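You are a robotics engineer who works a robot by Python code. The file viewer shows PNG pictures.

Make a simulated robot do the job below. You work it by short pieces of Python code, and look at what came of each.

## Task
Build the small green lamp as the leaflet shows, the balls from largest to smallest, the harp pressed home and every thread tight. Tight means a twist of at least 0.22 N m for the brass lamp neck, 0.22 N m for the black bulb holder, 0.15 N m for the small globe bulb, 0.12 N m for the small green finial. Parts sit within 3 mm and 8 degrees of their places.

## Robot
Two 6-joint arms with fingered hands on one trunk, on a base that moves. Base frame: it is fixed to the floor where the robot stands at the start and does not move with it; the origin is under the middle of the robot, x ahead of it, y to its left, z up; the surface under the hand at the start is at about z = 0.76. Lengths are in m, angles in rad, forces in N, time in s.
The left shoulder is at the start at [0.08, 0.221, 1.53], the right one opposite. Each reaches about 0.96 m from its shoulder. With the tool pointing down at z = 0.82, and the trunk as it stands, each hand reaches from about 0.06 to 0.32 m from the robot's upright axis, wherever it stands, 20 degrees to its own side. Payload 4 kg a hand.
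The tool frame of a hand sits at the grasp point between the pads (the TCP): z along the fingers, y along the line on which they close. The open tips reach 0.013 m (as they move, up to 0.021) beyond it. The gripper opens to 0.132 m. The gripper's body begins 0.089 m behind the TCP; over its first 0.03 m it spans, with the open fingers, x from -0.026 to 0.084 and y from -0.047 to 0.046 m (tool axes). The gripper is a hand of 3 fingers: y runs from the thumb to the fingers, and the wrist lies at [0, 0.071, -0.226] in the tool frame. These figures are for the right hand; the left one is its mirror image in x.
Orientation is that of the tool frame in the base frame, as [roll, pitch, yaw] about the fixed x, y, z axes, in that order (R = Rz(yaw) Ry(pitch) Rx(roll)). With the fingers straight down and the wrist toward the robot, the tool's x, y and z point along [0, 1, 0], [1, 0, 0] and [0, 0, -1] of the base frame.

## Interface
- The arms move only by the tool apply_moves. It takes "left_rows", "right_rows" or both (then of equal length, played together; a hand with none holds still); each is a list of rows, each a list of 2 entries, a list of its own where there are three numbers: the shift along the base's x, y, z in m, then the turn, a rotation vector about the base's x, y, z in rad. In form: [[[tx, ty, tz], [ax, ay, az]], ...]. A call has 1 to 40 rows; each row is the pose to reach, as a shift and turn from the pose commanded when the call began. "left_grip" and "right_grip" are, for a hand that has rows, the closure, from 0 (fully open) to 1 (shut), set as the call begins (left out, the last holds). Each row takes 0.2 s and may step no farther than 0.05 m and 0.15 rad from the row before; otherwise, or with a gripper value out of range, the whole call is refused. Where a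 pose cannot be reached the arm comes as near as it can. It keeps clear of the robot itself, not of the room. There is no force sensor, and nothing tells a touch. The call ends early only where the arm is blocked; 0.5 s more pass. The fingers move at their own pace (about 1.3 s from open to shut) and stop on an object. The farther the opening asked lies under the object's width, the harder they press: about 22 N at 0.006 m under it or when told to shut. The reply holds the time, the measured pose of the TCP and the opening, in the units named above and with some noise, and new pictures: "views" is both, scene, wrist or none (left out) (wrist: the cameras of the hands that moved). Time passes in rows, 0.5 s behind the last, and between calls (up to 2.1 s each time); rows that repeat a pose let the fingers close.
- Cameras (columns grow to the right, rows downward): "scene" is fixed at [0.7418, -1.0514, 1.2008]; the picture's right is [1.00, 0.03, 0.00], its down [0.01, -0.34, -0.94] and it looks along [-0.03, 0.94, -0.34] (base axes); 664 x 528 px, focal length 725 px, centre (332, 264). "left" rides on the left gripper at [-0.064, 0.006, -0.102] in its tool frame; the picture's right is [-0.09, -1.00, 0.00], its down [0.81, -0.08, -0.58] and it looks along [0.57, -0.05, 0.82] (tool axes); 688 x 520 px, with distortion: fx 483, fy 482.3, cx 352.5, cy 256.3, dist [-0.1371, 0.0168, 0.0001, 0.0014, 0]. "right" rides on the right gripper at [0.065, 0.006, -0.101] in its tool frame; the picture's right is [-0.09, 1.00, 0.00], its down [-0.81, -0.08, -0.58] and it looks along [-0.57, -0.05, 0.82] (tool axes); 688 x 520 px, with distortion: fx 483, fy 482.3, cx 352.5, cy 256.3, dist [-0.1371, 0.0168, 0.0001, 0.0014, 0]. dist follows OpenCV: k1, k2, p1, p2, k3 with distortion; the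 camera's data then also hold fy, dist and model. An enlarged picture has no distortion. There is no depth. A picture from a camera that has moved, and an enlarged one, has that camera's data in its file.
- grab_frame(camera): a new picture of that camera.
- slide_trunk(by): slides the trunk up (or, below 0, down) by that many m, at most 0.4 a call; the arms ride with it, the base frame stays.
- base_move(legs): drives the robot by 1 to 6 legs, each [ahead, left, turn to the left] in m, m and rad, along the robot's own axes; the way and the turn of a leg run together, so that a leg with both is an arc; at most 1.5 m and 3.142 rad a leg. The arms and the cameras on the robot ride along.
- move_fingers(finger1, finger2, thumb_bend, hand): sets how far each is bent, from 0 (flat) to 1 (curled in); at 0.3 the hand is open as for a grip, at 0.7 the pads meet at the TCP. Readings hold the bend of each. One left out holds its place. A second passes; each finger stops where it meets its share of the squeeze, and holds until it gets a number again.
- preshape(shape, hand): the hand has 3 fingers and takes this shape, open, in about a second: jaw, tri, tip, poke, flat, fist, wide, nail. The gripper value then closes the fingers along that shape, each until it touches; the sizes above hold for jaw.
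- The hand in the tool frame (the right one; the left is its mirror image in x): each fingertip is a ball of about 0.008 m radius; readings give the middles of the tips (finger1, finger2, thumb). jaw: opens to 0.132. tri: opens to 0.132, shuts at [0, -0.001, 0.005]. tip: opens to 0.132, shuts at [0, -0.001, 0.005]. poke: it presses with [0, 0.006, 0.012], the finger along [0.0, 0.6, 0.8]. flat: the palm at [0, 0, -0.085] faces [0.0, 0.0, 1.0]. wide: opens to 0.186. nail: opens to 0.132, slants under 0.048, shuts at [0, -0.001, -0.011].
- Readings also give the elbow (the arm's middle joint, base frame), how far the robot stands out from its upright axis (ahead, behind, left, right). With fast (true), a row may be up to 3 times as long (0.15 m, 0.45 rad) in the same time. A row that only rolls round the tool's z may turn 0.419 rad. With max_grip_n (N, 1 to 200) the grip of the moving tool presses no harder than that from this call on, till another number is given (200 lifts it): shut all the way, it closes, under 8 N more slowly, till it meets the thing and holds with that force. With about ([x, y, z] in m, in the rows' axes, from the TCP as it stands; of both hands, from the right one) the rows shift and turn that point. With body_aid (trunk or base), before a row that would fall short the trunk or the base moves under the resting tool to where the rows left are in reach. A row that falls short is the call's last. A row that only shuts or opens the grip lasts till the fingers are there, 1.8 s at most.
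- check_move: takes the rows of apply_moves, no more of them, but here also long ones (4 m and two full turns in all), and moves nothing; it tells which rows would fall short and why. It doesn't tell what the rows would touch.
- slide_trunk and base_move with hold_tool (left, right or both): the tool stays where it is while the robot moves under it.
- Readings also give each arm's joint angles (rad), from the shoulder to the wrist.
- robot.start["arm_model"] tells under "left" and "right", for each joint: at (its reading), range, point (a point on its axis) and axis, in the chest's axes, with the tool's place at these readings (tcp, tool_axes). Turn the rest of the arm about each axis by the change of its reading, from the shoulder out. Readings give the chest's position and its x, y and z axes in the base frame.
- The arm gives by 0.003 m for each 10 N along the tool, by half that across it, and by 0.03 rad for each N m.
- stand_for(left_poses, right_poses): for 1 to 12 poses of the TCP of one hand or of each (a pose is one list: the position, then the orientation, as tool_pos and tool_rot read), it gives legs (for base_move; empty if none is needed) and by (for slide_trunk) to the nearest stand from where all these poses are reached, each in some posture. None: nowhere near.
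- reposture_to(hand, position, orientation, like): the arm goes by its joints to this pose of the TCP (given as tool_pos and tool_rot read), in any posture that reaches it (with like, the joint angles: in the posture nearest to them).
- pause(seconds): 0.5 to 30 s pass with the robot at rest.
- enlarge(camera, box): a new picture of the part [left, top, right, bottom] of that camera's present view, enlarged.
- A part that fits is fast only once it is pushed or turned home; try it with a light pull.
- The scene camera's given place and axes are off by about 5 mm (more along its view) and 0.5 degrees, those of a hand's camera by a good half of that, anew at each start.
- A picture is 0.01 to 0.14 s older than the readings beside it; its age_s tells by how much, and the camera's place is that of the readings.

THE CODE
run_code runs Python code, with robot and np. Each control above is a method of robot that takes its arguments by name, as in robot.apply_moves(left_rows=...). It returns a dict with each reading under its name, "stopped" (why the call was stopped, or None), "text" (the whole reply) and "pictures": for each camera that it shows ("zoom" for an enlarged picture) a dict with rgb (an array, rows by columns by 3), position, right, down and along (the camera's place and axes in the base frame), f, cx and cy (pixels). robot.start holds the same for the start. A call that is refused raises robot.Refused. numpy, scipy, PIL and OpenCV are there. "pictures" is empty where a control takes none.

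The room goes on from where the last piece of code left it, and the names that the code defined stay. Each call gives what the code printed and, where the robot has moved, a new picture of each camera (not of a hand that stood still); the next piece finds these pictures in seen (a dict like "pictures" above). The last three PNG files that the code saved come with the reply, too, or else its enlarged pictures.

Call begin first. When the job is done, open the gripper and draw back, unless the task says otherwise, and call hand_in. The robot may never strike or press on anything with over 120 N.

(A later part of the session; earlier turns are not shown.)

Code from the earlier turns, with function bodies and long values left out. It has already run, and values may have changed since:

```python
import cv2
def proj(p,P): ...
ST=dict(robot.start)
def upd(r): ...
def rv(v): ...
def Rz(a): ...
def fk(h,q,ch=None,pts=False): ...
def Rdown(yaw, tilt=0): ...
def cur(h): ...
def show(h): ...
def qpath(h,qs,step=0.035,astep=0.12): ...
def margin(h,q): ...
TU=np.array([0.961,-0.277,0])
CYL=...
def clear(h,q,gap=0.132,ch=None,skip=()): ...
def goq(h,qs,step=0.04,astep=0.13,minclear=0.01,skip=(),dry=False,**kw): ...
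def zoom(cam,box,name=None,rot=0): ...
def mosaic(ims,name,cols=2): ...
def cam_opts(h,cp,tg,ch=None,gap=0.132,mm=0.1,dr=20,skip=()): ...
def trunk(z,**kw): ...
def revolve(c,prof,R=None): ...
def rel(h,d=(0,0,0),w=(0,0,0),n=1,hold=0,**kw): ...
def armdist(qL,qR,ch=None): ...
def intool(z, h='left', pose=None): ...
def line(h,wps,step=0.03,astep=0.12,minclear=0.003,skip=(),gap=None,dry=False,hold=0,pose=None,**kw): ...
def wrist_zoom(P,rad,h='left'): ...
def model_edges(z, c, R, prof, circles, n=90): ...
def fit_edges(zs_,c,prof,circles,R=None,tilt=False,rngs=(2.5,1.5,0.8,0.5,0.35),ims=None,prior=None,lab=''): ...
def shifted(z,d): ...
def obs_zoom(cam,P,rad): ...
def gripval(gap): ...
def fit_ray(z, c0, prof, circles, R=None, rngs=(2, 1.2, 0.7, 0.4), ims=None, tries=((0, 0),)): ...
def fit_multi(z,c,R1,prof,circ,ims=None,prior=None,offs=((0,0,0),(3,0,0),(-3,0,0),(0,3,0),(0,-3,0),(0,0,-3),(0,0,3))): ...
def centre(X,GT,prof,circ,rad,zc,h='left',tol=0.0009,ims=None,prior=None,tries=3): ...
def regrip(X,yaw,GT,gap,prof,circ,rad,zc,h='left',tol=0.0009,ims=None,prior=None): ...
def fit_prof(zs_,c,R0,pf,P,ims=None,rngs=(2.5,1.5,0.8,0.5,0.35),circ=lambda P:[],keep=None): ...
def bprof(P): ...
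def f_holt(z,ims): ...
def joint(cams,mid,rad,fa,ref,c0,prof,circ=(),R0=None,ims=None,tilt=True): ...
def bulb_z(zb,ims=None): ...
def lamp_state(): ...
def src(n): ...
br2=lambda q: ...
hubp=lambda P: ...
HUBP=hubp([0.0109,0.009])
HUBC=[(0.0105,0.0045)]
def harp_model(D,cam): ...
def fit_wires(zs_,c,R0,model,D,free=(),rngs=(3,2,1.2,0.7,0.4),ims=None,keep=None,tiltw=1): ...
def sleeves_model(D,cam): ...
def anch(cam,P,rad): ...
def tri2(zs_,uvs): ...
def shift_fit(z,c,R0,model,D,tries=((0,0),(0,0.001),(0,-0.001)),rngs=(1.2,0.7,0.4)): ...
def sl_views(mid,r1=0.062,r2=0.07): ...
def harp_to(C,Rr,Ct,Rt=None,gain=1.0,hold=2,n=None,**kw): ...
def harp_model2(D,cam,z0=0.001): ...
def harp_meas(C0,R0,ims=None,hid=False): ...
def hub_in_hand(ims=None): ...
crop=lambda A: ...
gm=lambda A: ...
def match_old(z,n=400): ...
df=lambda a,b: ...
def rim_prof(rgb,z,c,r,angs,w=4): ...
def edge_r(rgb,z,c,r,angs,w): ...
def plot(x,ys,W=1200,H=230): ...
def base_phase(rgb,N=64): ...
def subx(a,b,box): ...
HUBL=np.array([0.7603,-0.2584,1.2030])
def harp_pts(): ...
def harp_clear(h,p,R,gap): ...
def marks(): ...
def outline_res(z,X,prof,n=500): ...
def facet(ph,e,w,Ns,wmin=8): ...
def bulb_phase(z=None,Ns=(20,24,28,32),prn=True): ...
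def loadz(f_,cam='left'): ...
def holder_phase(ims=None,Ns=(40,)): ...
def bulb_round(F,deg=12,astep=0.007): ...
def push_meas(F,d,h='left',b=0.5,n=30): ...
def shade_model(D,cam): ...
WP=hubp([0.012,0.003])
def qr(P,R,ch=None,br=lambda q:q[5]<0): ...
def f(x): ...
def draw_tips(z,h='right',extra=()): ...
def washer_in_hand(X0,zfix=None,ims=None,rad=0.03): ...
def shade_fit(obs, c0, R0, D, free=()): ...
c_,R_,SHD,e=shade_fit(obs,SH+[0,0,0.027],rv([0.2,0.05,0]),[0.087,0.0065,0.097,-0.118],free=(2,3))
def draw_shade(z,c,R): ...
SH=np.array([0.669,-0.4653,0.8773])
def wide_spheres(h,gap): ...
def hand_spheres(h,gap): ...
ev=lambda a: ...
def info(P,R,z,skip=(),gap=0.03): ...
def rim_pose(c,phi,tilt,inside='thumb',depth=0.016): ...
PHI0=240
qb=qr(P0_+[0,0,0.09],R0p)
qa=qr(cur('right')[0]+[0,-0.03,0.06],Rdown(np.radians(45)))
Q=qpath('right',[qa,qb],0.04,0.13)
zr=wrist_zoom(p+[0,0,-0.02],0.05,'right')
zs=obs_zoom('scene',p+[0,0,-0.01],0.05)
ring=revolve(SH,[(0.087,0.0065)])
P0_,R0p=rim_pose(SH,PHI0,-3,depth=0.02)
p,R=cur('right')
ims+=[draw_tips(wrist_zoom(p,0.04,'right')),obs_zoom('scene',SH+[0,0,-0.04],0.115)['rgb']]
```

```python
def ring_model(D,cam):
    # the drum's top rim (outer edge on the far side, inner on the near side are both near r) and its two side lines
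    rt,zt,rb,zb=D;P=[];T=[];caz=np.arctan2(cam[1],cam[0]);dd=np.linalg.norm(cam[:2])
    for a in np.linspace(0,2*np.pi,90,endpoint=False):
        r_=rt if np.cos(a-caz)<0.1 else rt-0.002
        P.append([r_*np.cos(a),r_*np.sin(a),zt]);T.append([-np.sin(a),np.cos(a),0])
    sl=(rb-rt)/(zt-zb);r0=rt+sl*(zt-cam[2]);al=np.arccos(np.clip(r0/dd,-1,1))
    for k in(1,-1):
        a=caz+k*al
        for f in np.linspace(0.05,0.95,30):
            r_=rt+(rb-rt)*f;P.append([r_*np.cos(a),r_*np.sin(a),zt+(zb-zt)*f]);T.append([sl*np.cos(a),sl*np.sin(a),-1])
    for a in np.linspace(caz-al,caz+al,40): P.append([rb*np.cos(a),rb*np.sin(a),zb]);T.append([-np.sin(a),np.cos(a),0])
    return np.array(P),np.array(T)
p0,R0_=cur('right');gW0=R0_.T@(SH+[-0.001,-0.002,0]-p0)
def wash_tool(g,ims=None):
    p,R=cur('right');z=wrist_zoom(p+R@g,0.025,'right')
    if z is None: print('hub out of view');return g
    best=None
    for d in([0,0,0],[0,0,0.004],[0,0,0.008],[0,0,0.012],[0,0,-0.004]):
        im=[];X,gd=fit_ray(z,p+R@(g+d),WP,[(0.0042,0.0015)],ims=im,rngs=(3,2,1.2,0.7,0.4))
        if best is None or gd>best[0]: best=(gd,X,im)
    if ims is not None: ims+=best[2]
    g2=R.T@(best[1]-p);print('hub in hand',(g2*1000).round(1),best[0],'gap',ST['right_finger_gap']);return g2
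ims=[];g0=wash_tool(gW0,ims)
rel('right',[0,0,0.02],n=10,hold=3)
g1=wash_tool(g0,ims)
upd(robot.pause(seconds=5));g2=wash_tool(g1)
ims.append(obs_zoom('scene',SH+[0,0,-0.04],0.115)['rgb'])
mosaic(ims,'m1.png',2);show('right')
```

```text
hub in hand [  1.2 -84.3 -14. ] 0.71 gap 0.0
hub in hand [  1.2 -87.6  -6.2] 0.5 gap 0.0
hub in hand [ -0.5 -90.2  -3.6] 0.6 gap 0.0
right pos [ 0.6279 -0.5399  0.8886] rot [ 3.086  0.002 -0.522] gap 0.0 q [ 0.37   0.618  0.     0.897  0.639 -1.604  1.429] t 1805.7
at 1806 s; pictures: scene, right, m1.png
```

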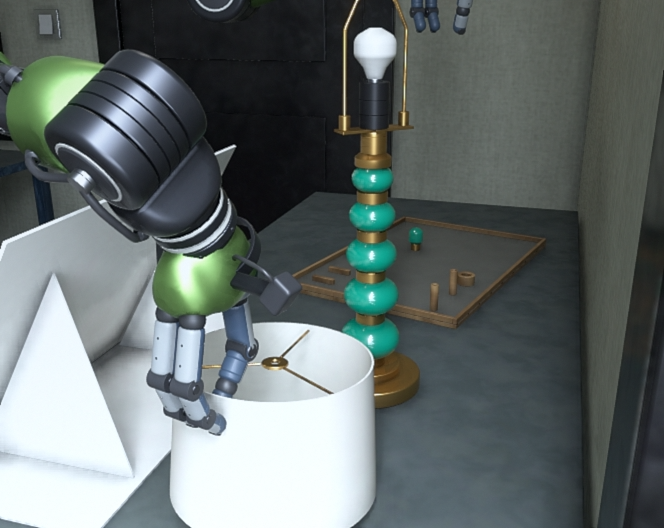

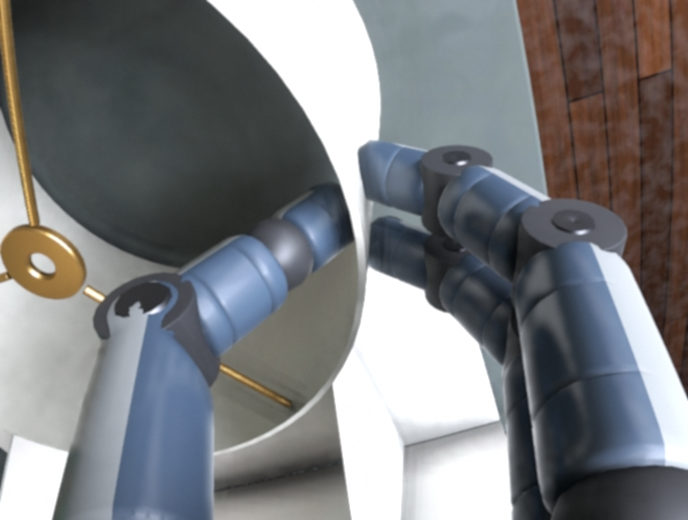

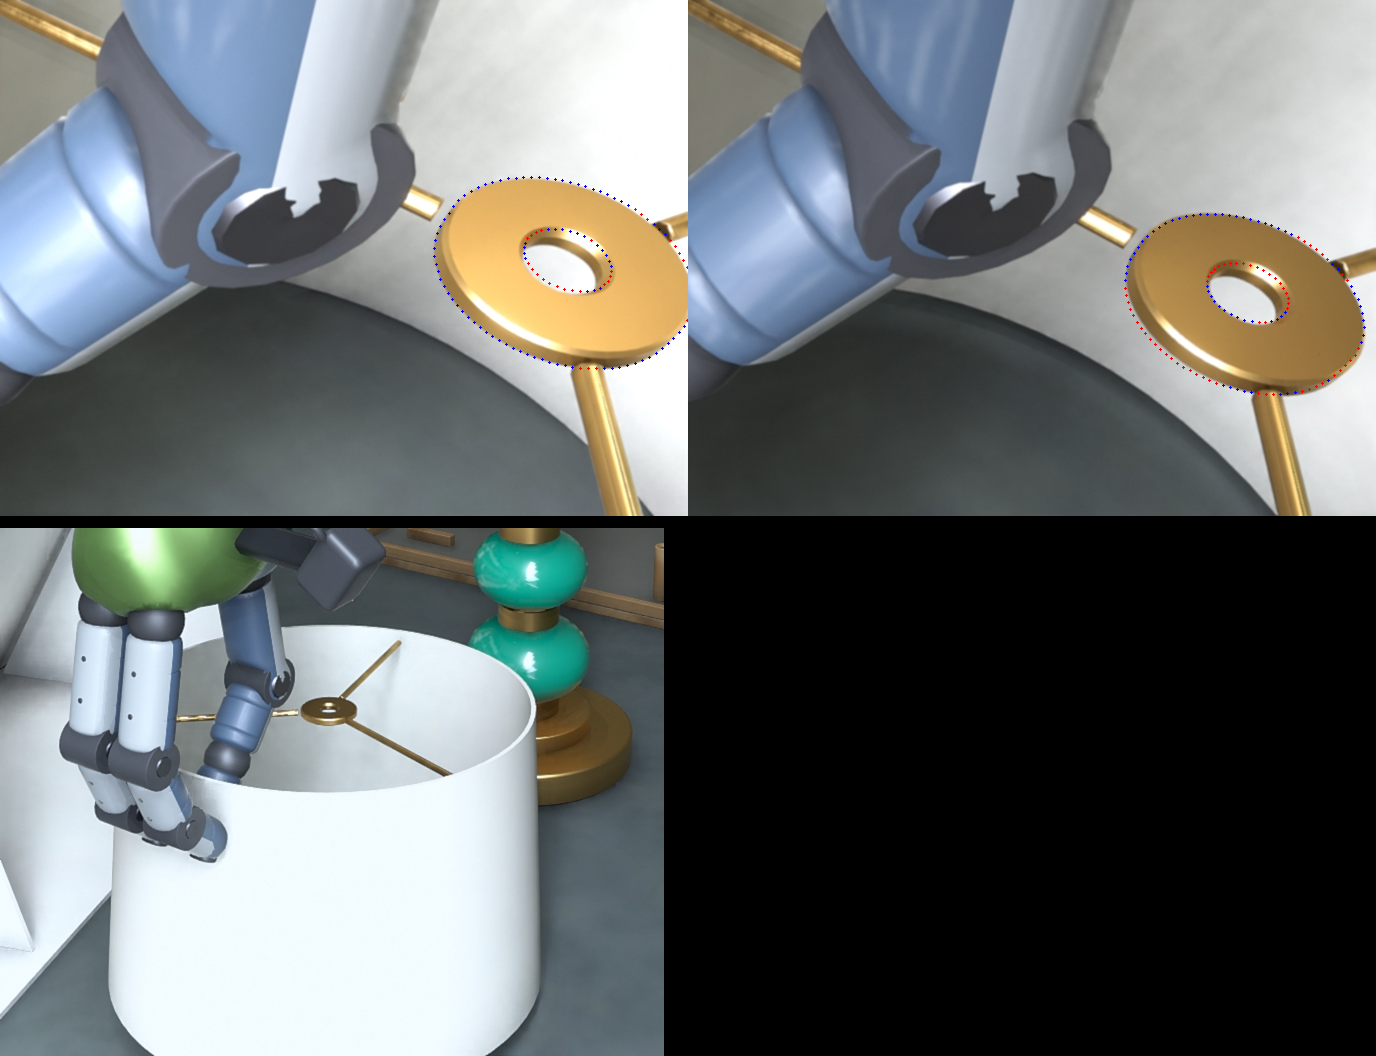

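```python
p,R=cur('right')
w=R[:,0]*np.radians(5);print((rv(w)@R)[:,2],R[:,2])
Rn=Rdown(np.radians(PHI0),-np.radians(3))
line('right',[(p+[0,0,0.03],Rn)],step=0.005,astep=0.02,hold=3,skip=('shade',))
def wfull(h='right'):
    pose=cur(h);pic=intool(robot.grab_frame(camera=h)['pictures'][h],h,pose);return intool(zoom(h,[0,0,688,520]),h,pose)
def shade_pose(c0,R0,cams,ims=None,rngs=(6,4,2.5,1.5,1,0.6)):
    zz=[wfull(c) if c!='scene' else obs_zoom('scene',c0-[0,0,0.055],0.125) for c in cams]
    c,R,_,g=fit_wires(zz,c0,R0,ring_model,SHD,ims=ims,rngs=rngs);print('shade',c.round(4),'lean deg',np.degrees(R[:2,2]).round(1),g);return c,R
p,R=cur('right');c_=p+R@np.array([0,-0.086,-0.007]);R_=np.eye(3)
ims=[];c_,R_=shade_pose(c_,R_,('scene','right'),ims)
print((R.T@(c_-p)*1000).round(1))
g1=wash_tool(R.T@(c_-p));upd(robot.pause(seconds=6));g2=wash_tool(g1)
mosaic(ims,'m1.png',2);show('right')
```

```text
[ 0.0141  0.0284 -0.9995] [-0.0294 -0.0472 -0.9985]
line 7 clear (0.055, 'board') margin 0.34 arms 0.312
shade [ 0.6696 -0.4668  0.931 ] lean deg [-1.  -1.7] [0.75, 0.2]
[  0.9 -85.   -5. ]
hub in hand [  3.1 -85.8  -7.5] 0.75 gap 0.0
hub in hand [  2.6 -87.3  -3.9] 0.75 gap 0.0
right pos [ 0.6268 -0.5395  0.9211] rot [-3.084  0.001 -0.522] gap 0.0 q [ 0.412  0.62   0.     0.962  0.749 -1.696  1.449] t 1813.8
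at 1814 s; pictures: scene, right, m1.png
```

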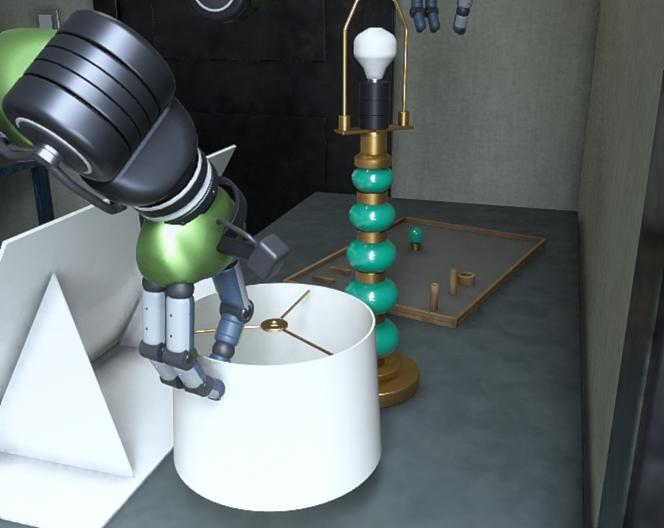

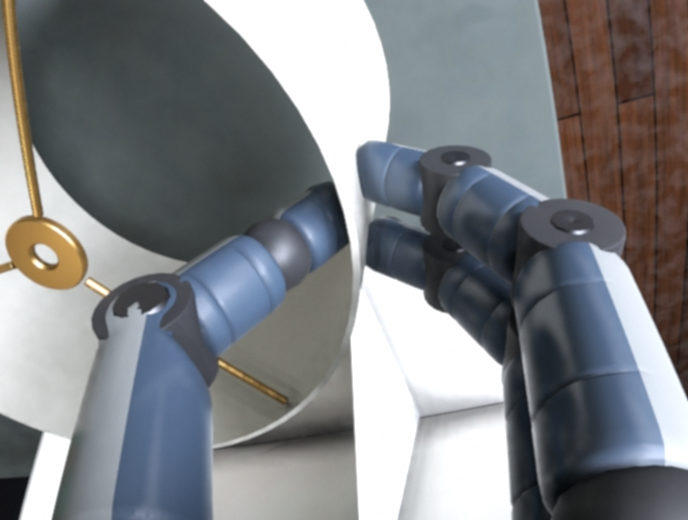

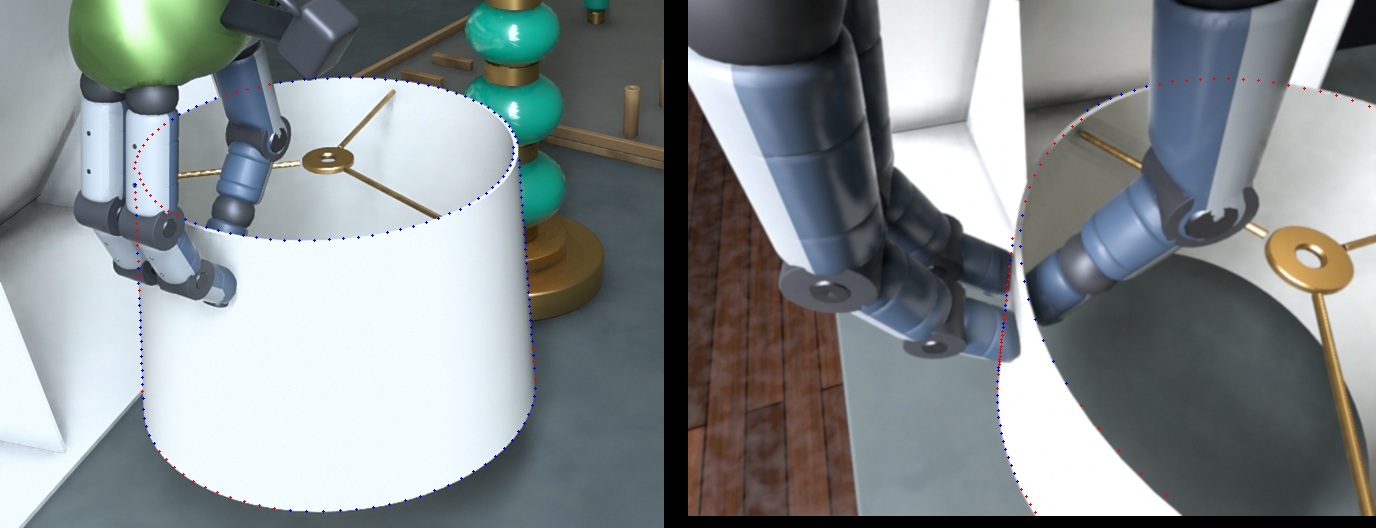

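```python
def shade_rel(c_,R_):
    p,R=cur('right');g=R.T@(c_-p);Rs=R.T@R_;tip=Rs.T@(np.array([0,0,0.005])-g)
    print('t %.0f hub in hand'%ST['t'],(g*1000).round(1),'droop %.1f roll %.1f'%(np.degrees(np.arcsin(-Rs[1,2])),np.degrees(np.arcsin(Rs[0,2]))),'pinch depth %.1f'%((0.0065-tip[2])*1000));return g,Rs
for k in range(4):
    ims=[];c_,R_=shade_pose(c_,R_,('scene','right'),ims);gW,RsW=shade_rel(c_,R_)
    if k<3: upd(robot.pause(seconds=10))
mosaic(ims,'m1.png',2)
```

```text
shade [ 0.6702 -0.4661  0.9285] lean deg [-0.2 -0.2] [0.82, 0.13]
t 1814 hub in hand [  1.  -85.6  -2.5] droop 3.0 roll -0.1 pinch depth 18.5
shade [ 0.6694 -0.4655  0.9282] lean deg [-0.6  0.3] [0.82, 0.14]
t 1824 hub in hand [  0.  -85.7  -2.2] droop 3.2 roll -0.7 pinch depth 18.5
shade [ 0.6701 -0.4659  0.9281] lean deg [-0.1  0. ] [0.82, 0.12]
t 1834 hub in hand [  0.9 -85.6  -2.1] droop 3.3 roll -0.1 pinch depth 18.5
shade [ 0.67   -0.4658  0.9281] lean deg [-0.1  0. ] [0.82, 0.13]
t 1844 hub in hand [  0.7 -85.7  -2.1] droop 3.3 roll -0.2 pinch depth 18.4
at 1844 s; pictures: scene, m1.png
```

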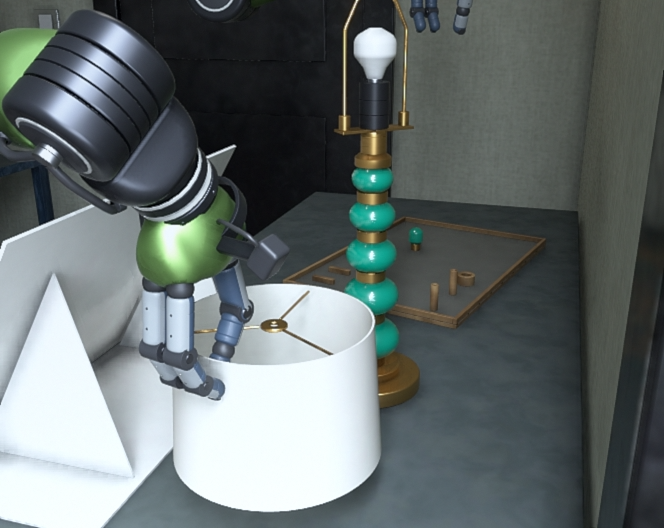

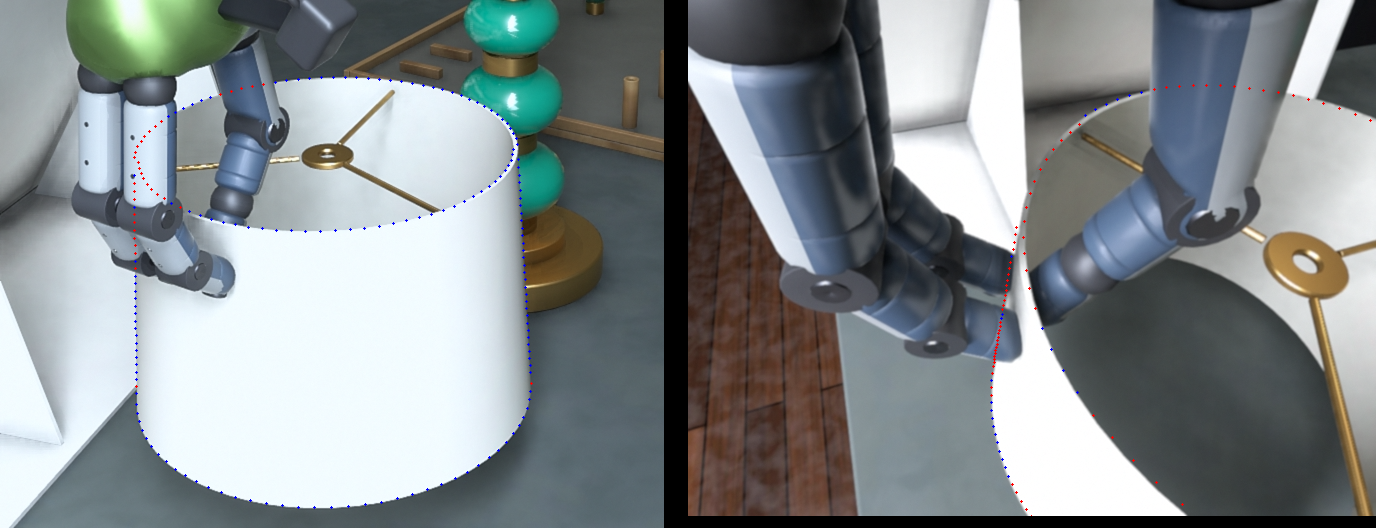

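```python
p,R=cur('right');RHOLD=R.copy();print(ST['trunk travel left (down, up)'])
CYL.pop('shade')
def shade_wp(c,dyaw=0.0): R=Rz(np.radians(dyaw))@RHOLD;return np.array(c,float)-R@gW,R
line('right',[shade_wp([0.672,-0.47,1.03],-3)],step=0.012,hold=1)
trunk(1.58)
p,R=cur('right');print(p+R@gW)
WH=1.356
wps=[shade_wp([0.69,-0.47,WH],-17.5),shade_wp([HUBL[0],HUBL[1],WH],-17.5)]
line('right',wps,dry=True)
line('right',wps[:1],step=0.012,hold=2)
show('right')
```

```text
[-0.714, 0.126]
line 9 clear (0.075, 'board') margin 0.14 arms 0.312
left (0.153, 'wall')
right (0.093, 'board')
None [0.1189, 0.0006, 1.5778]
[ 0.6713 -0.4711  1.1458]
Traceback (most recent call last):
  File "code311", line 10, in <module>
    line('right',wps,dry=True)
    ~~~~^^^^^^^^^^^^^^^^^^^^^^
  File "code40", line 9, in line
    s=aik(h,p0+d,rv(w)@R0_);assert s,('no ik',p0+d)
                                   ^
AssertionError: ('no ik', array([ 0.626 , -0.531 ,  1.2966]))
at 1848 s; pictures: scene, right, left
```

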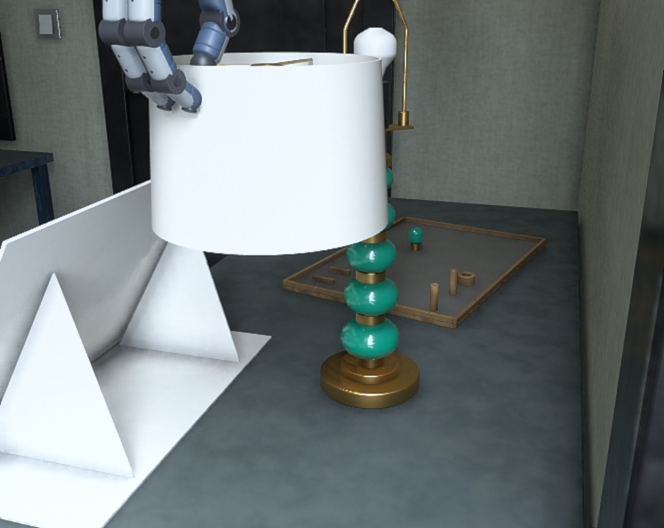

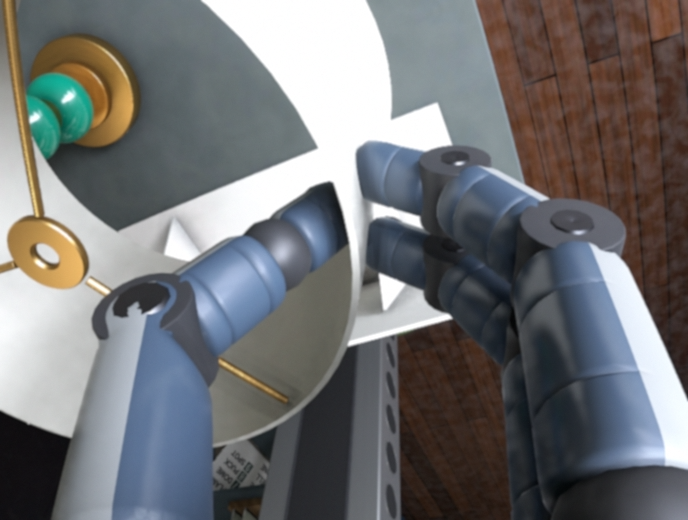

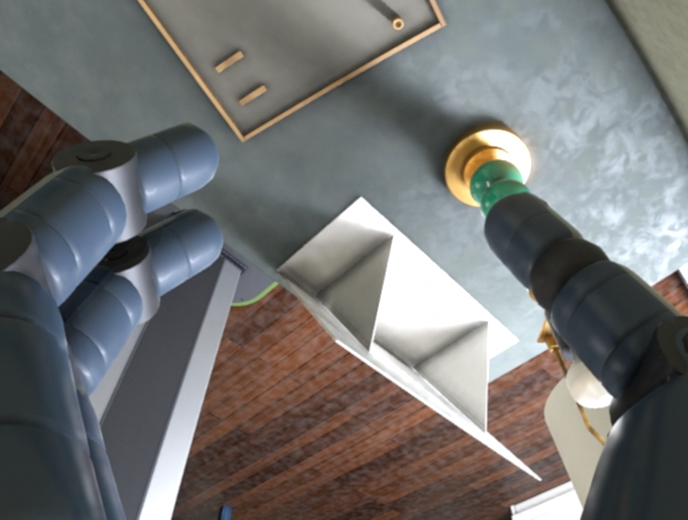

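```python
for xy in((0.69,-0.47),(0.72,-0.44),(0.76,-0.44),(0.8,-0.43),(0.66,-0.40),(0.74,-0.35),(0.76,-0.2585)):
    o=[]
    for dy in(-17.5,-25,-32,-40):
        P_,R_x=shade_wp([xy[0],xy[1],WH],dy);q=qr(P_,R_x);o.append(None if q is None else (round(float(margin('right',q)),2),round(float(q[6]),2)))
    print(xy,'d %.3f'%np.linalg.norm(np.array(xy)-HUBL[:2]),'u %.3f'%(np.r_[xy,0]@TU),o)
```

```text
(0.69, -0.47) d 0.223 u 0.793 [None, None, (0.03, 2.48), (0.06, 2.59)]
(0.72, -0.44) d 0.186 u 0.814 [(0.01, 2.3), (0.04, 2.41), (0.07, 2.51), (0.1, 2.62)]
(0.76, -0.44) d 0.182 u 0.852 [(0.09, 2.25), (0.12, 2.37), (0.15, 2.48), (0.18, 2.6)]
(0.8, -0.43) d 0.176 u 0.888 [(0.17, 2.22), (0.2, 2.35), (0.23, 2.46), (0.25, 2.59)]
(0.66, -0.4) d 0.174 u 0.745 [None, None, None, None]
(0.74, -0.35) d 0.094 u 0.808 [(0.04, 2.43), (0.07, 2.54), (0.09, 2.63), (0.12, 2.74)]
(0.76, -0.2585) d 0.000 u 0.802 [(0.09, 2.54), (0.12, 2.65), (0.13, 2.74), (0.15, 2.85)]
at 1848 s; pictures: none, as the robot has not moved
```

```python
line('right',[shade_wp([0.76,-0.46,1.2],-20),shade_wp([0.76,-0.455,WH],-25)],step=0.012,astep=0.05,hold=2)
QRs=[qr(*shade_wp([HUBL[0],HUBL[1],zz],-17.5)) for zz in(WH,1.28,1.21)]
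CYL['shadeL']=[HUBL[0],HUBL[1],0.097,1.37]
def observerL(az_,d,zz,tz,QR,dr=10,mc=0.025):
    c=np.r_[HUBL[:2]+d*ev(az_)[:2],zz]
    o=[(r,q,cl,round(min(armdist(q,x) for x in QR),3),round(float(margin('left',q)),2)) for r,p,q,cl in cam_opts('left',c,np.r_[HUBL[:2],tz],dr=dr,mm=0.07,gap=0.066) if cl[0]>mc and q[5]<0]
    return sorted(o,key=lambda x:-min(x[2][0],x[3]))
show('left')
for az_ in(70,90,110,130):
  for d,zz in((0.22,1.36),(0.26,1.36),(0.22,1.42)):
    o=observerL(az_,d,zz,1.22,QRs)
    print(az_,d,zz,[(a,b.round(2).tolist(),c,e,m) for a,b,c,e,m in o[:2]])
```

```text
line 22 clear (0.155, 'board') margin 0.12 arms 0.312
left pos [0.8592 0.0142 1.2882] rot [ 3.139 -0.003 -2.708] gap 0.0659 q [ 0.094  0.777  0.     1.452  0.559 -1.742  2.433] t 1853.0
70 0.22 1.36 []
70 0.26 1.36 [(170, [-0.05, 0.76, 0.0, 1.45, 0.37, -1.58, -2.84], (0.045, 'shadeL'), np.float64(0.156), 0.16), (-150, [0.01, 0.52, 0.0, 1.71, 0.74, -1.21, 2.88], (0.041, 'shadeL'), np.float64(0.159), 0.12)]
70 0.22 1.42 []
90 0.22 1.36 []
90 0.26 1.36 [(-170, [-0.12, 0.45, 0.0, 1.96, 0.14, -1.43, -2.73], (0.049, 'shadeL'), np.float64(0.156), 0.28), (-180, [-0.11, 0.51, 0.0, 1.89, 0.12, -1.56, -2.61], (0.048, 'shadeL'), np.float64(0.153), 0.39)]
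90 0.22 1.42 [(-180, [-0.25, 0.68, 0.0, 1.79, -0.13, -1.73, -2.69], (0.028, 'shadeL'), np.float64(0.129), 0.28), (-170, [-0.25, 0.62, 0.0, 1.87, -0.1, -1.63, -2.8], (0.027, 'shadeL'), np.float64(0.133), 0.2)]
110 0.22 1.36 []
110 0.26 1.36 [(-170, [-0.31, 0.34, 0.0, 2.14, -0.31, -1.54, -2.39], (0.049, 'shadeL'), np.float64(0.145), 0.42), (-180, [-0.28, 0.4, 0.0, 2.09, -0.27, -1.67, -2.29], (0.048, 'shadeL'), np.float64(0.14), 0.33)]
110 0.22 1.42 [(-180, [-0.38, 0.63, 0.0, 1.9, -0.46, -1.87, -2.43], (0.028, 'shadeL'), np.float64(0.117), 0.13), (-170, [-0.4, 0.57, 0.0, 1.97, -0.47, -1.76, -2.54], (0.027, 'shadeL'), np.float64(0.122), 0.25)]
130 0.22 1.36 []
130 0.26 1.36 [(-170, [-0.56, 0.34, 0.0, 2.14, -0.77, -1.72, -2.08], (0.049, 'shadeL'), np.float64(0.116), 0.28), (-180, [-0.51, 0.38, 0.0, 2.13, -0.68, -1.84, -1.99], (0.048, 'shadeL'), np.float64(0.111), 0.16)]
130 0.22 1.42 [(-170, [-0.56, 0.59, 0.0, 1.93, -0.83, -1.92, -2.28], (0.027, 'shadeL'), np.float64(0.088), 0.09)]
at 1853 s; pictures: scene, right
```

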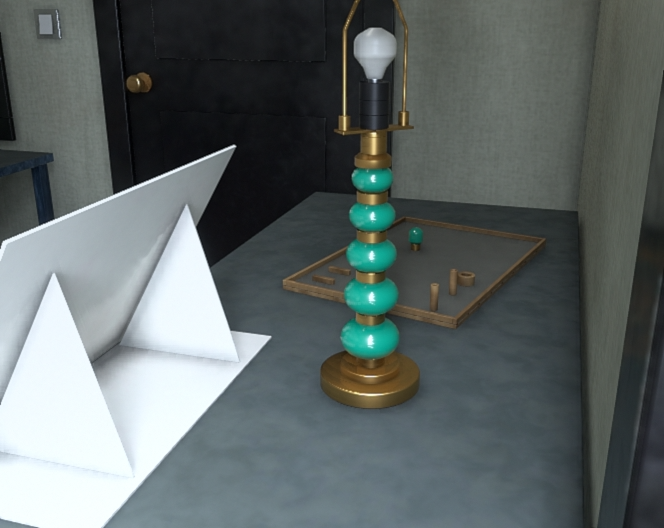

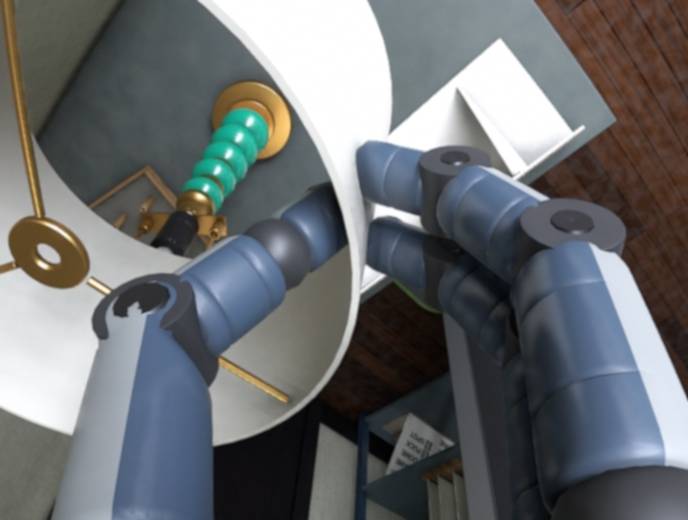

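```python
o=observerL(135,0.26,1.35,1.22,QRs);print([(a,b.round(2).tolist(),c,e,m) for a,b,c,e,m in o[:4]])
qo=o[0][1]
q0=np.array(ST['left_joint angles']);qm=np.array([0.0,0.6,0,1.8,-0.3,-1.75,-2.3])
Q=qpath('left',[qm,qo],0.04,0.13)
for q in Q[::4]: print(q.round(2),fk('left',q)[0].round(3),clear('left',q,0.066),round(armdist(q,ST['right_joint angles']),3))
goq('left',[qm,qo],dry=True)
```

```text
[(-180, [-0.57, 0.37, 0.0, 2.11, -0.77, -1.86, -1.88], (0.047, 'shadeL'), np.float64(0.103), 0.15), (-170, [-0.62, 0.33, 0.0, 2.12, -0.86, -1.74, -1.97], (0.047, 'shadeL'), np.float64(0.102), 0.26), (0, [-0.15, -0.13, 0.0, 2.03, 1.45, -1.06, 0.18], (0.045, 'shadeL'), np.float64(0.1), 0.53), (-160, [-0.66, 0.29, 0.0, 2.12, -0.95, -1.63, -2.04], (0.044, 'shadeL'), np.float64(0.09), 0.38)]
[ 0.09  0.77  0.    1.46  0.54 -1.74  2.31] [0.865 0.023 1.289] (0.144, 'shadeL') 0.312
[ 0.08  0.75  0.    1.5   0.45 -1.74  1.81] [0.908 0.044 1.3  ] (0.136, 'wall') 0.312
[ 0.07  0.74  0.    1.53  0.36 -1.74  1.31] [0.944 0.047 1.325] (0.127, 'wall') 0.312
[ 0.06  0.72  0.    1.57  0.27 -1.74  0.81] [0.965 0.033 1.353] (0.096, 'wall') 0.312
[ 0.05  0.7   0.    1.61  0.17 -1.75  0.32] [0.968 0.008 1.375] (0.085, 'wall') 0.312
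[ 0.04  0.68  0.    1.64  0.08 -1.75 -0.18] [ 0.955 -0.021  1.382] (0.091, 'wall') 0.312
[ 0.03  0.66  0.    1.68 -0.01 -1.75 -0.68] [ 0.928 -0.042  1.373] (0.113, 'wall') 0.312
[ 0.02  0.64  0.    1.72 -0.1  -1.75 -1.18] [ 0.894 -0.047  1.351] (0.106, 'shadeL') 0.312
[ 0.01  0.62  0.    1.75 -0.19 -1.75 -1.68] [ 0.859 -0.03   1.324] (0.104, 'shadeL') 0.312
[ 0.    0.6   0.    1.79 -0.28 -1.75 -2.18] [0.827 0.007 1.301] (0.129, 'shadeL') 0.312
[-0.24  0.5   0.    1.93 -0.5  -1.8  -2.12] [ 0.755 -0.07   1.289] (0.052, 'shadeL') 0.309
[-0.57  0.37  0.    2.11 -0.77 -1.86 -1.88] [ 0.65  -0.149  1.291] (0.047, 'shadeL') 0.205
rows 45 clear (0.029, 'shadeL') margin 0.151
at 1853 s; pictures: none, as the robot has not moved
```

```python
goq('left',[qm,qo])
ims=[];zl=wrist_zoom(HUBL,0.03);Xh_,_,inl=fit_edges(zl,HUBL,HUBP,HUBC,ims=ims,rngs=(3,2,1.2,0.7,0.4));print('hub by left',Xh_,(Xh_-HUBL)*1000,inl)
CYL.pop('shadeL')
line('right',[shade_wp([HUBL[0],HUBL[1],WH],-17.5)],step=0.012,astep=0.05,hold=3)
p,R=cur('right');c_=p+R@gW;R_=R@RsW
ims+=[wfull('left')['rgb'][::-1,::-1]]
mosaic(ims,'m1.png',2);print(c_,R_[:,2])
```

```text
rows 45 clear (0.029, 'shadeL') margin 0.151
left pos [ 0.6596 -0.1476  1.2863] rot [-3.095 -0.483 -0.891] gap 0.0659 q [-0.555  0.367  0.     2.103 -0.756 -1.847 -1.881] t 1864.6
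hub by left [ 0.7594 -0.2591  1.2019] [-0.9135 -0.7069 -1.1052] [0.87]
line 16 clear (0.13, 'harp') margin 0.09 arms 0.117
[ 0.7591 -0.2559  1.3575] [-0.0073 -0.0019  1.    ]
at 1868 s; pictures: scene, right, left, m1.png
```

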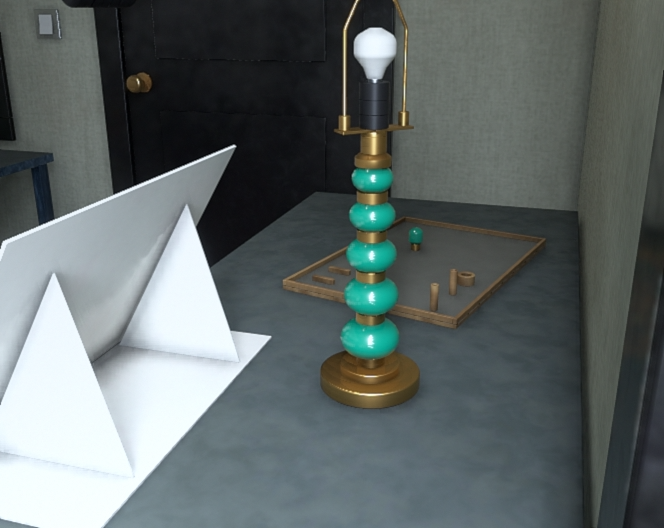

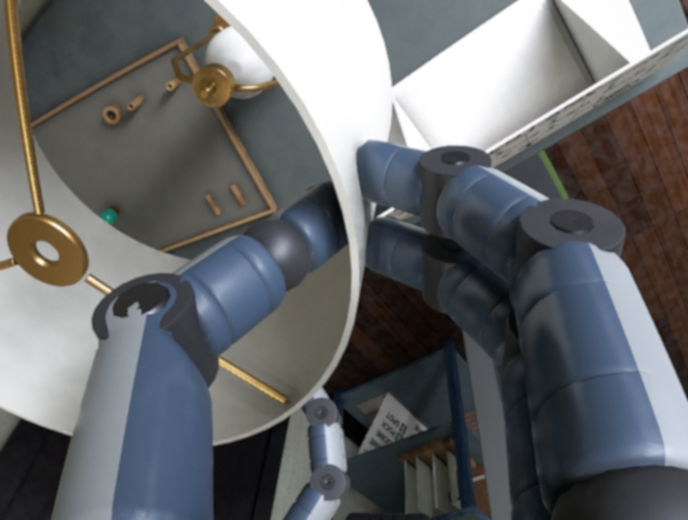

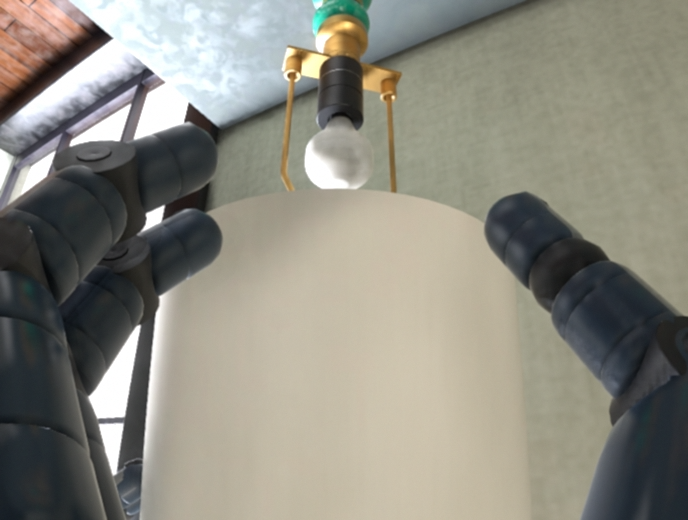

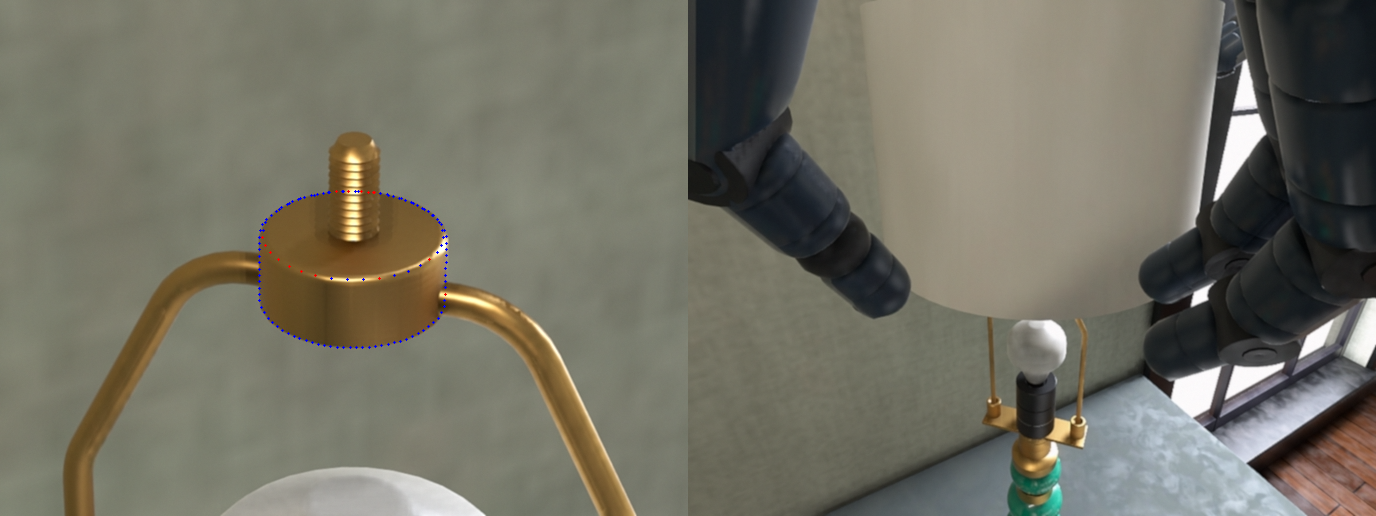

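```python
line('right',[shade_wp([HUBL[0],HUBL[1],1.239],-17.5)],step=0.01,hold=4,minclear=0.01)
upd(robot.pause(seconds=2))
p,R=cur('right');c_=p+R@gW;R_=R@RsW
mid=np.r_[HUBL[:2],1.222]
zl=wrist_zoom(mid,0.035);zr=wrist_zoom(mid,0.035,'right')
ims=[zl['rgb'][::-1,::-1],zr['rgb'][::-1,::-1]]
c2,R2=shade_pose(c_,R_,('scene','left'),ims)
mosaic(ims,'m1.png',2);print(c_,R_[:,2])
```

```text
line 12 clear (0.04, 'harp') margin 0.11 arms 0.112
shade [ 0.7596 -0.2606  1.2388] lean deg [0.1 0.7] [0.37, 0.43]
[ 0.761  -0.26    1.2381] [-0.0037 -0.0013  1.    ]
at 1874 s; pictures: scene, right, m1.png
```

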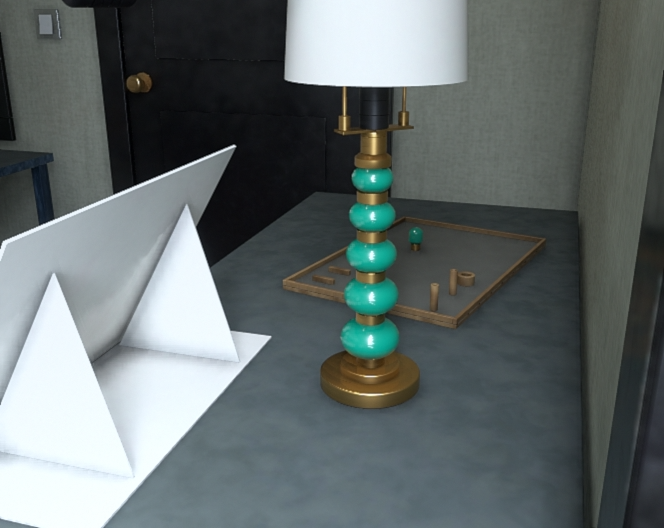

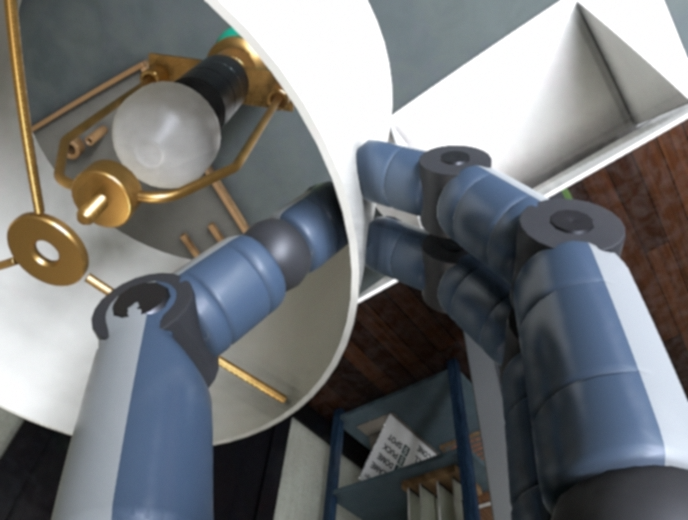

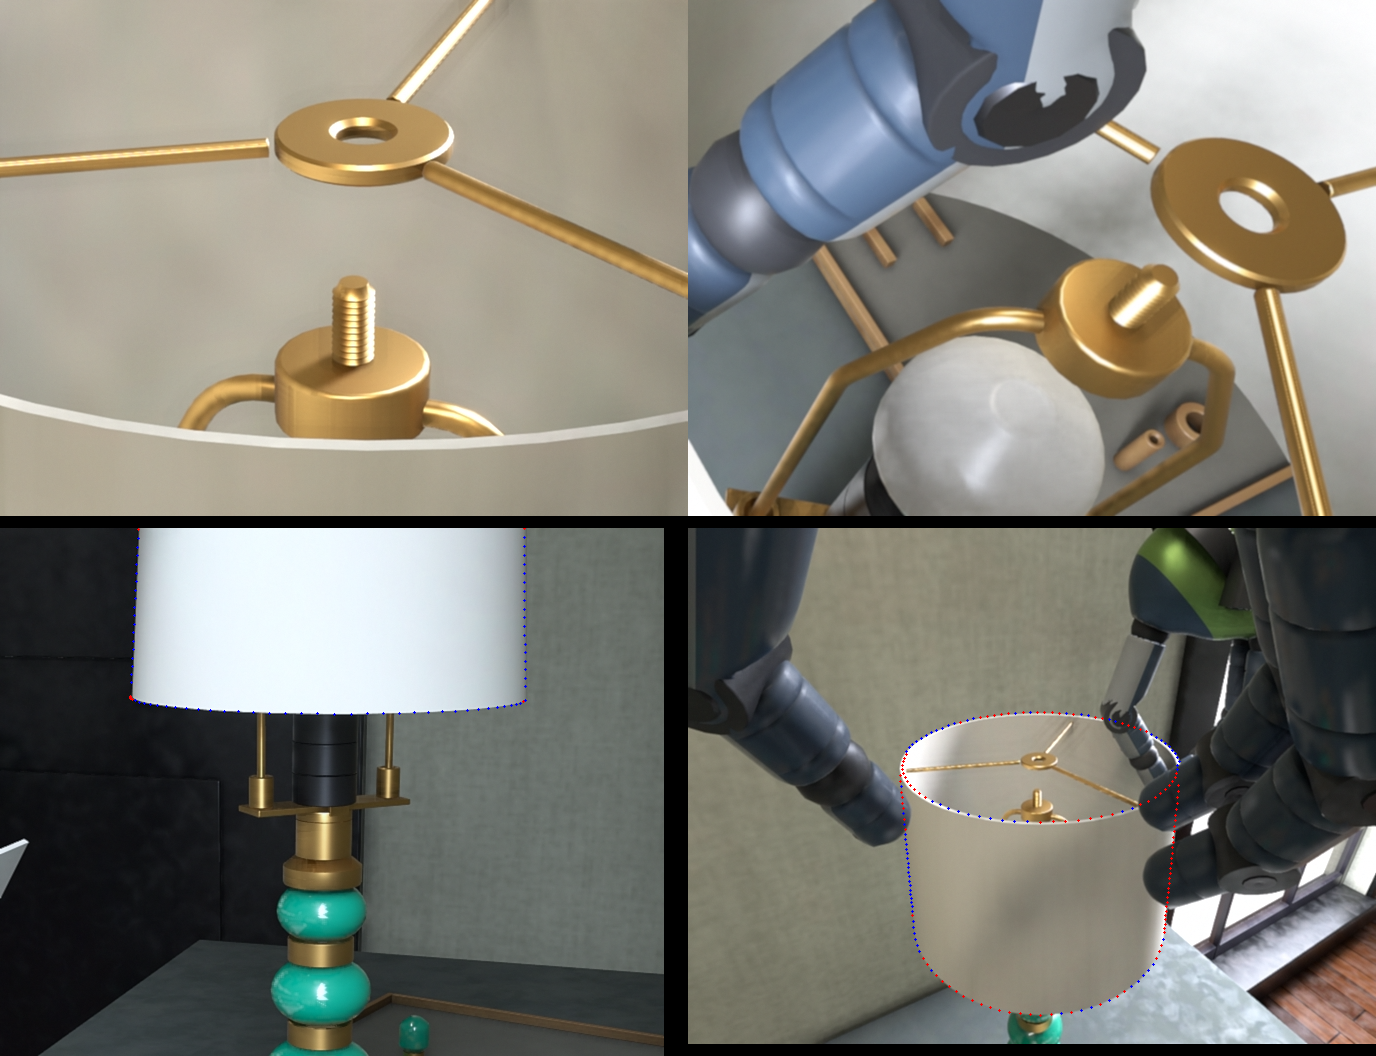

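```python
T9=[(a*0.0015,b*0.0015) for a in(0,-1,1) for b in(0,-1,1)]
ZTIP=HUBL[2]+0.016
def washer_meas(c0,ims=None,rad=0.03):
    mid=(c0+HUBL)/2;A=[];b=[];zz=[]
    for h in('left','right'):
        z=wrist_zoom(mid,rad,h);xa,g=fit_ray(z,HUBL,HUBP,HUBC,tries=T9);z=shifted(z,HUBL-xa);zz.append(z)
        x,g2=fit_ray(z,c0,WP,[(0.0042,0.0015)],tries=T9);print(h,((xa-HUBL)*1000).round(1),g,g2,end='; ')
        d=x-z['position'];d/=np.linalg.norm(d);M=np.eye(3)-np.outer(d,d);A.append(M);b.append(M@x)
    A=np.vstack(A);b=np.concatenate(b);c=np.linalg.lstsq(A,b,rcond=None)[0]
    print('\nwasher - stud tip',((c-np.r_[HUBL[:2],ZTIP+0.0015])*1000).round(2),'resid %.2f'%(np.abs(A@c-b).max()*1000))
    if ims is not None:
        for z in zz:
            im=z['rgb'].copy()
            for X,pr,ci,col in((HUBL,HUBP,HUBC,(255,0,0)),(c,WP,[(0.0042,0.0015)],(0,0,255))):
                for u in proj(z,X+model_edges(z,X,np.eye(3),pr,ci)[0]): cv2.circle(im,(int(u[0]),int(u[1])),1,col,-1)
            ims.append(im[::-1,::-1])
    return c
ims=[];cw=washer_meas(c2,ims)
tg=np.r_[HUBL[:2],ZTIP+0.0015+0.005]
rel('right',tg-cw,n=4,hold=4);upd(robot.pause(seconds=1))
cw=washer_meas(tg,ims)
mosaic(ims,'m1.png',2)
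```

```text
left [-1.2 -0.5 -0.9] 0.79 0.88; right [ 2.8 -0.1 -1.1] 0.9 0.75; 
washer - stud tip [ 0.58 -2.24 19.47] resid 0.10
left [-1.2 -0.5 -1. ] 0.89 0.84; right [ 1.3  0.5 -0.2] 0.82 0.74; 
washer - stud tip [ 1.09 -0.9   7.23] resid 0.06
at 1876 s; pictures: scene, right, m1.png
```

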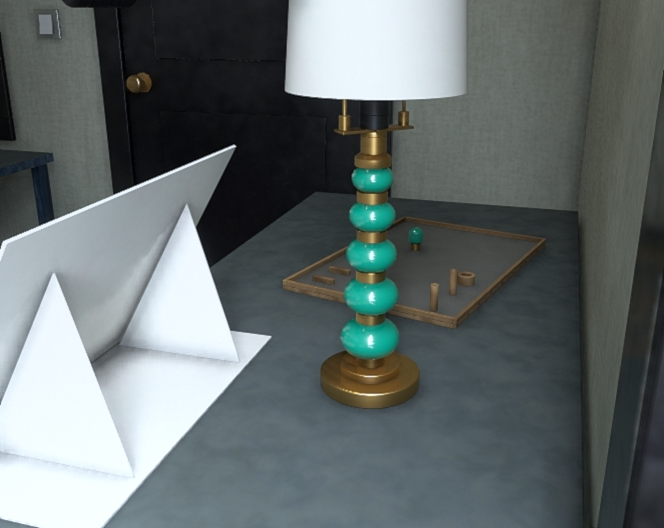

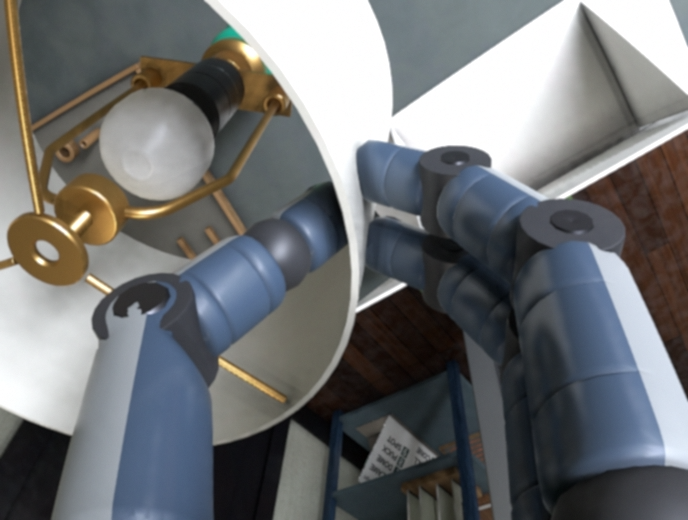

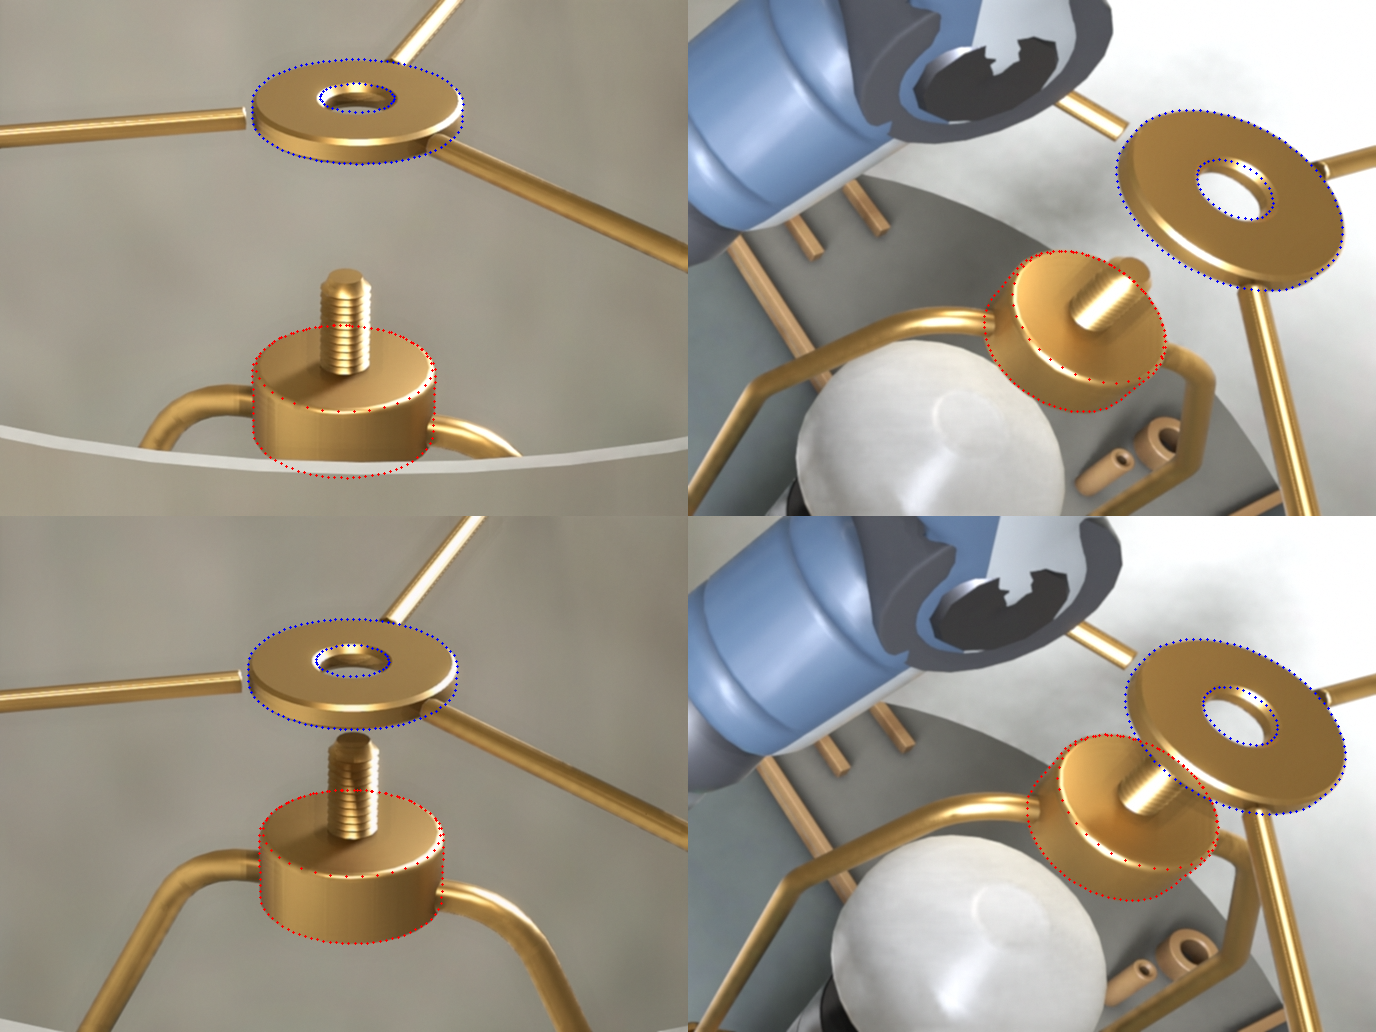

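```python
ZTIP=HUBL[2]+0.0168
for dz in(0.003,0.0018,0.0018):
    tg=np.r_[HUBL[:2],ZTIP+0.0015+dz];d=tg-cw;d[:2]*=0.75
    rel('right',d,n=2,hold=4);upd(robot.pause(seconds=0.5))
    ims=[];cw=washer_meas(cw+d,ims)
    if dz<0.002 and np.linalg.norm(cw[:2]-HUBL[:2])<0.0008: break
mosaic(ims,'m1.png',2)
```

```text
left [-1.2 -0.5 -1. ] 0.87 0.86; right [ 1.7 -0.2 -0.8] 0.72 0.56; 
washer - stud tip [-0.95  0.85  2.5 ] resid 0.02
left [-1.2 -0.5 -1. ] 0.91 0.83; right [ 0.5 -1.3 -1. ] 0.61 0.69; 
washer - stud tip [-0.45  0.16  1.4 ] resid 0.11
at 1880 s; pictures: scene, right, m1.png
```

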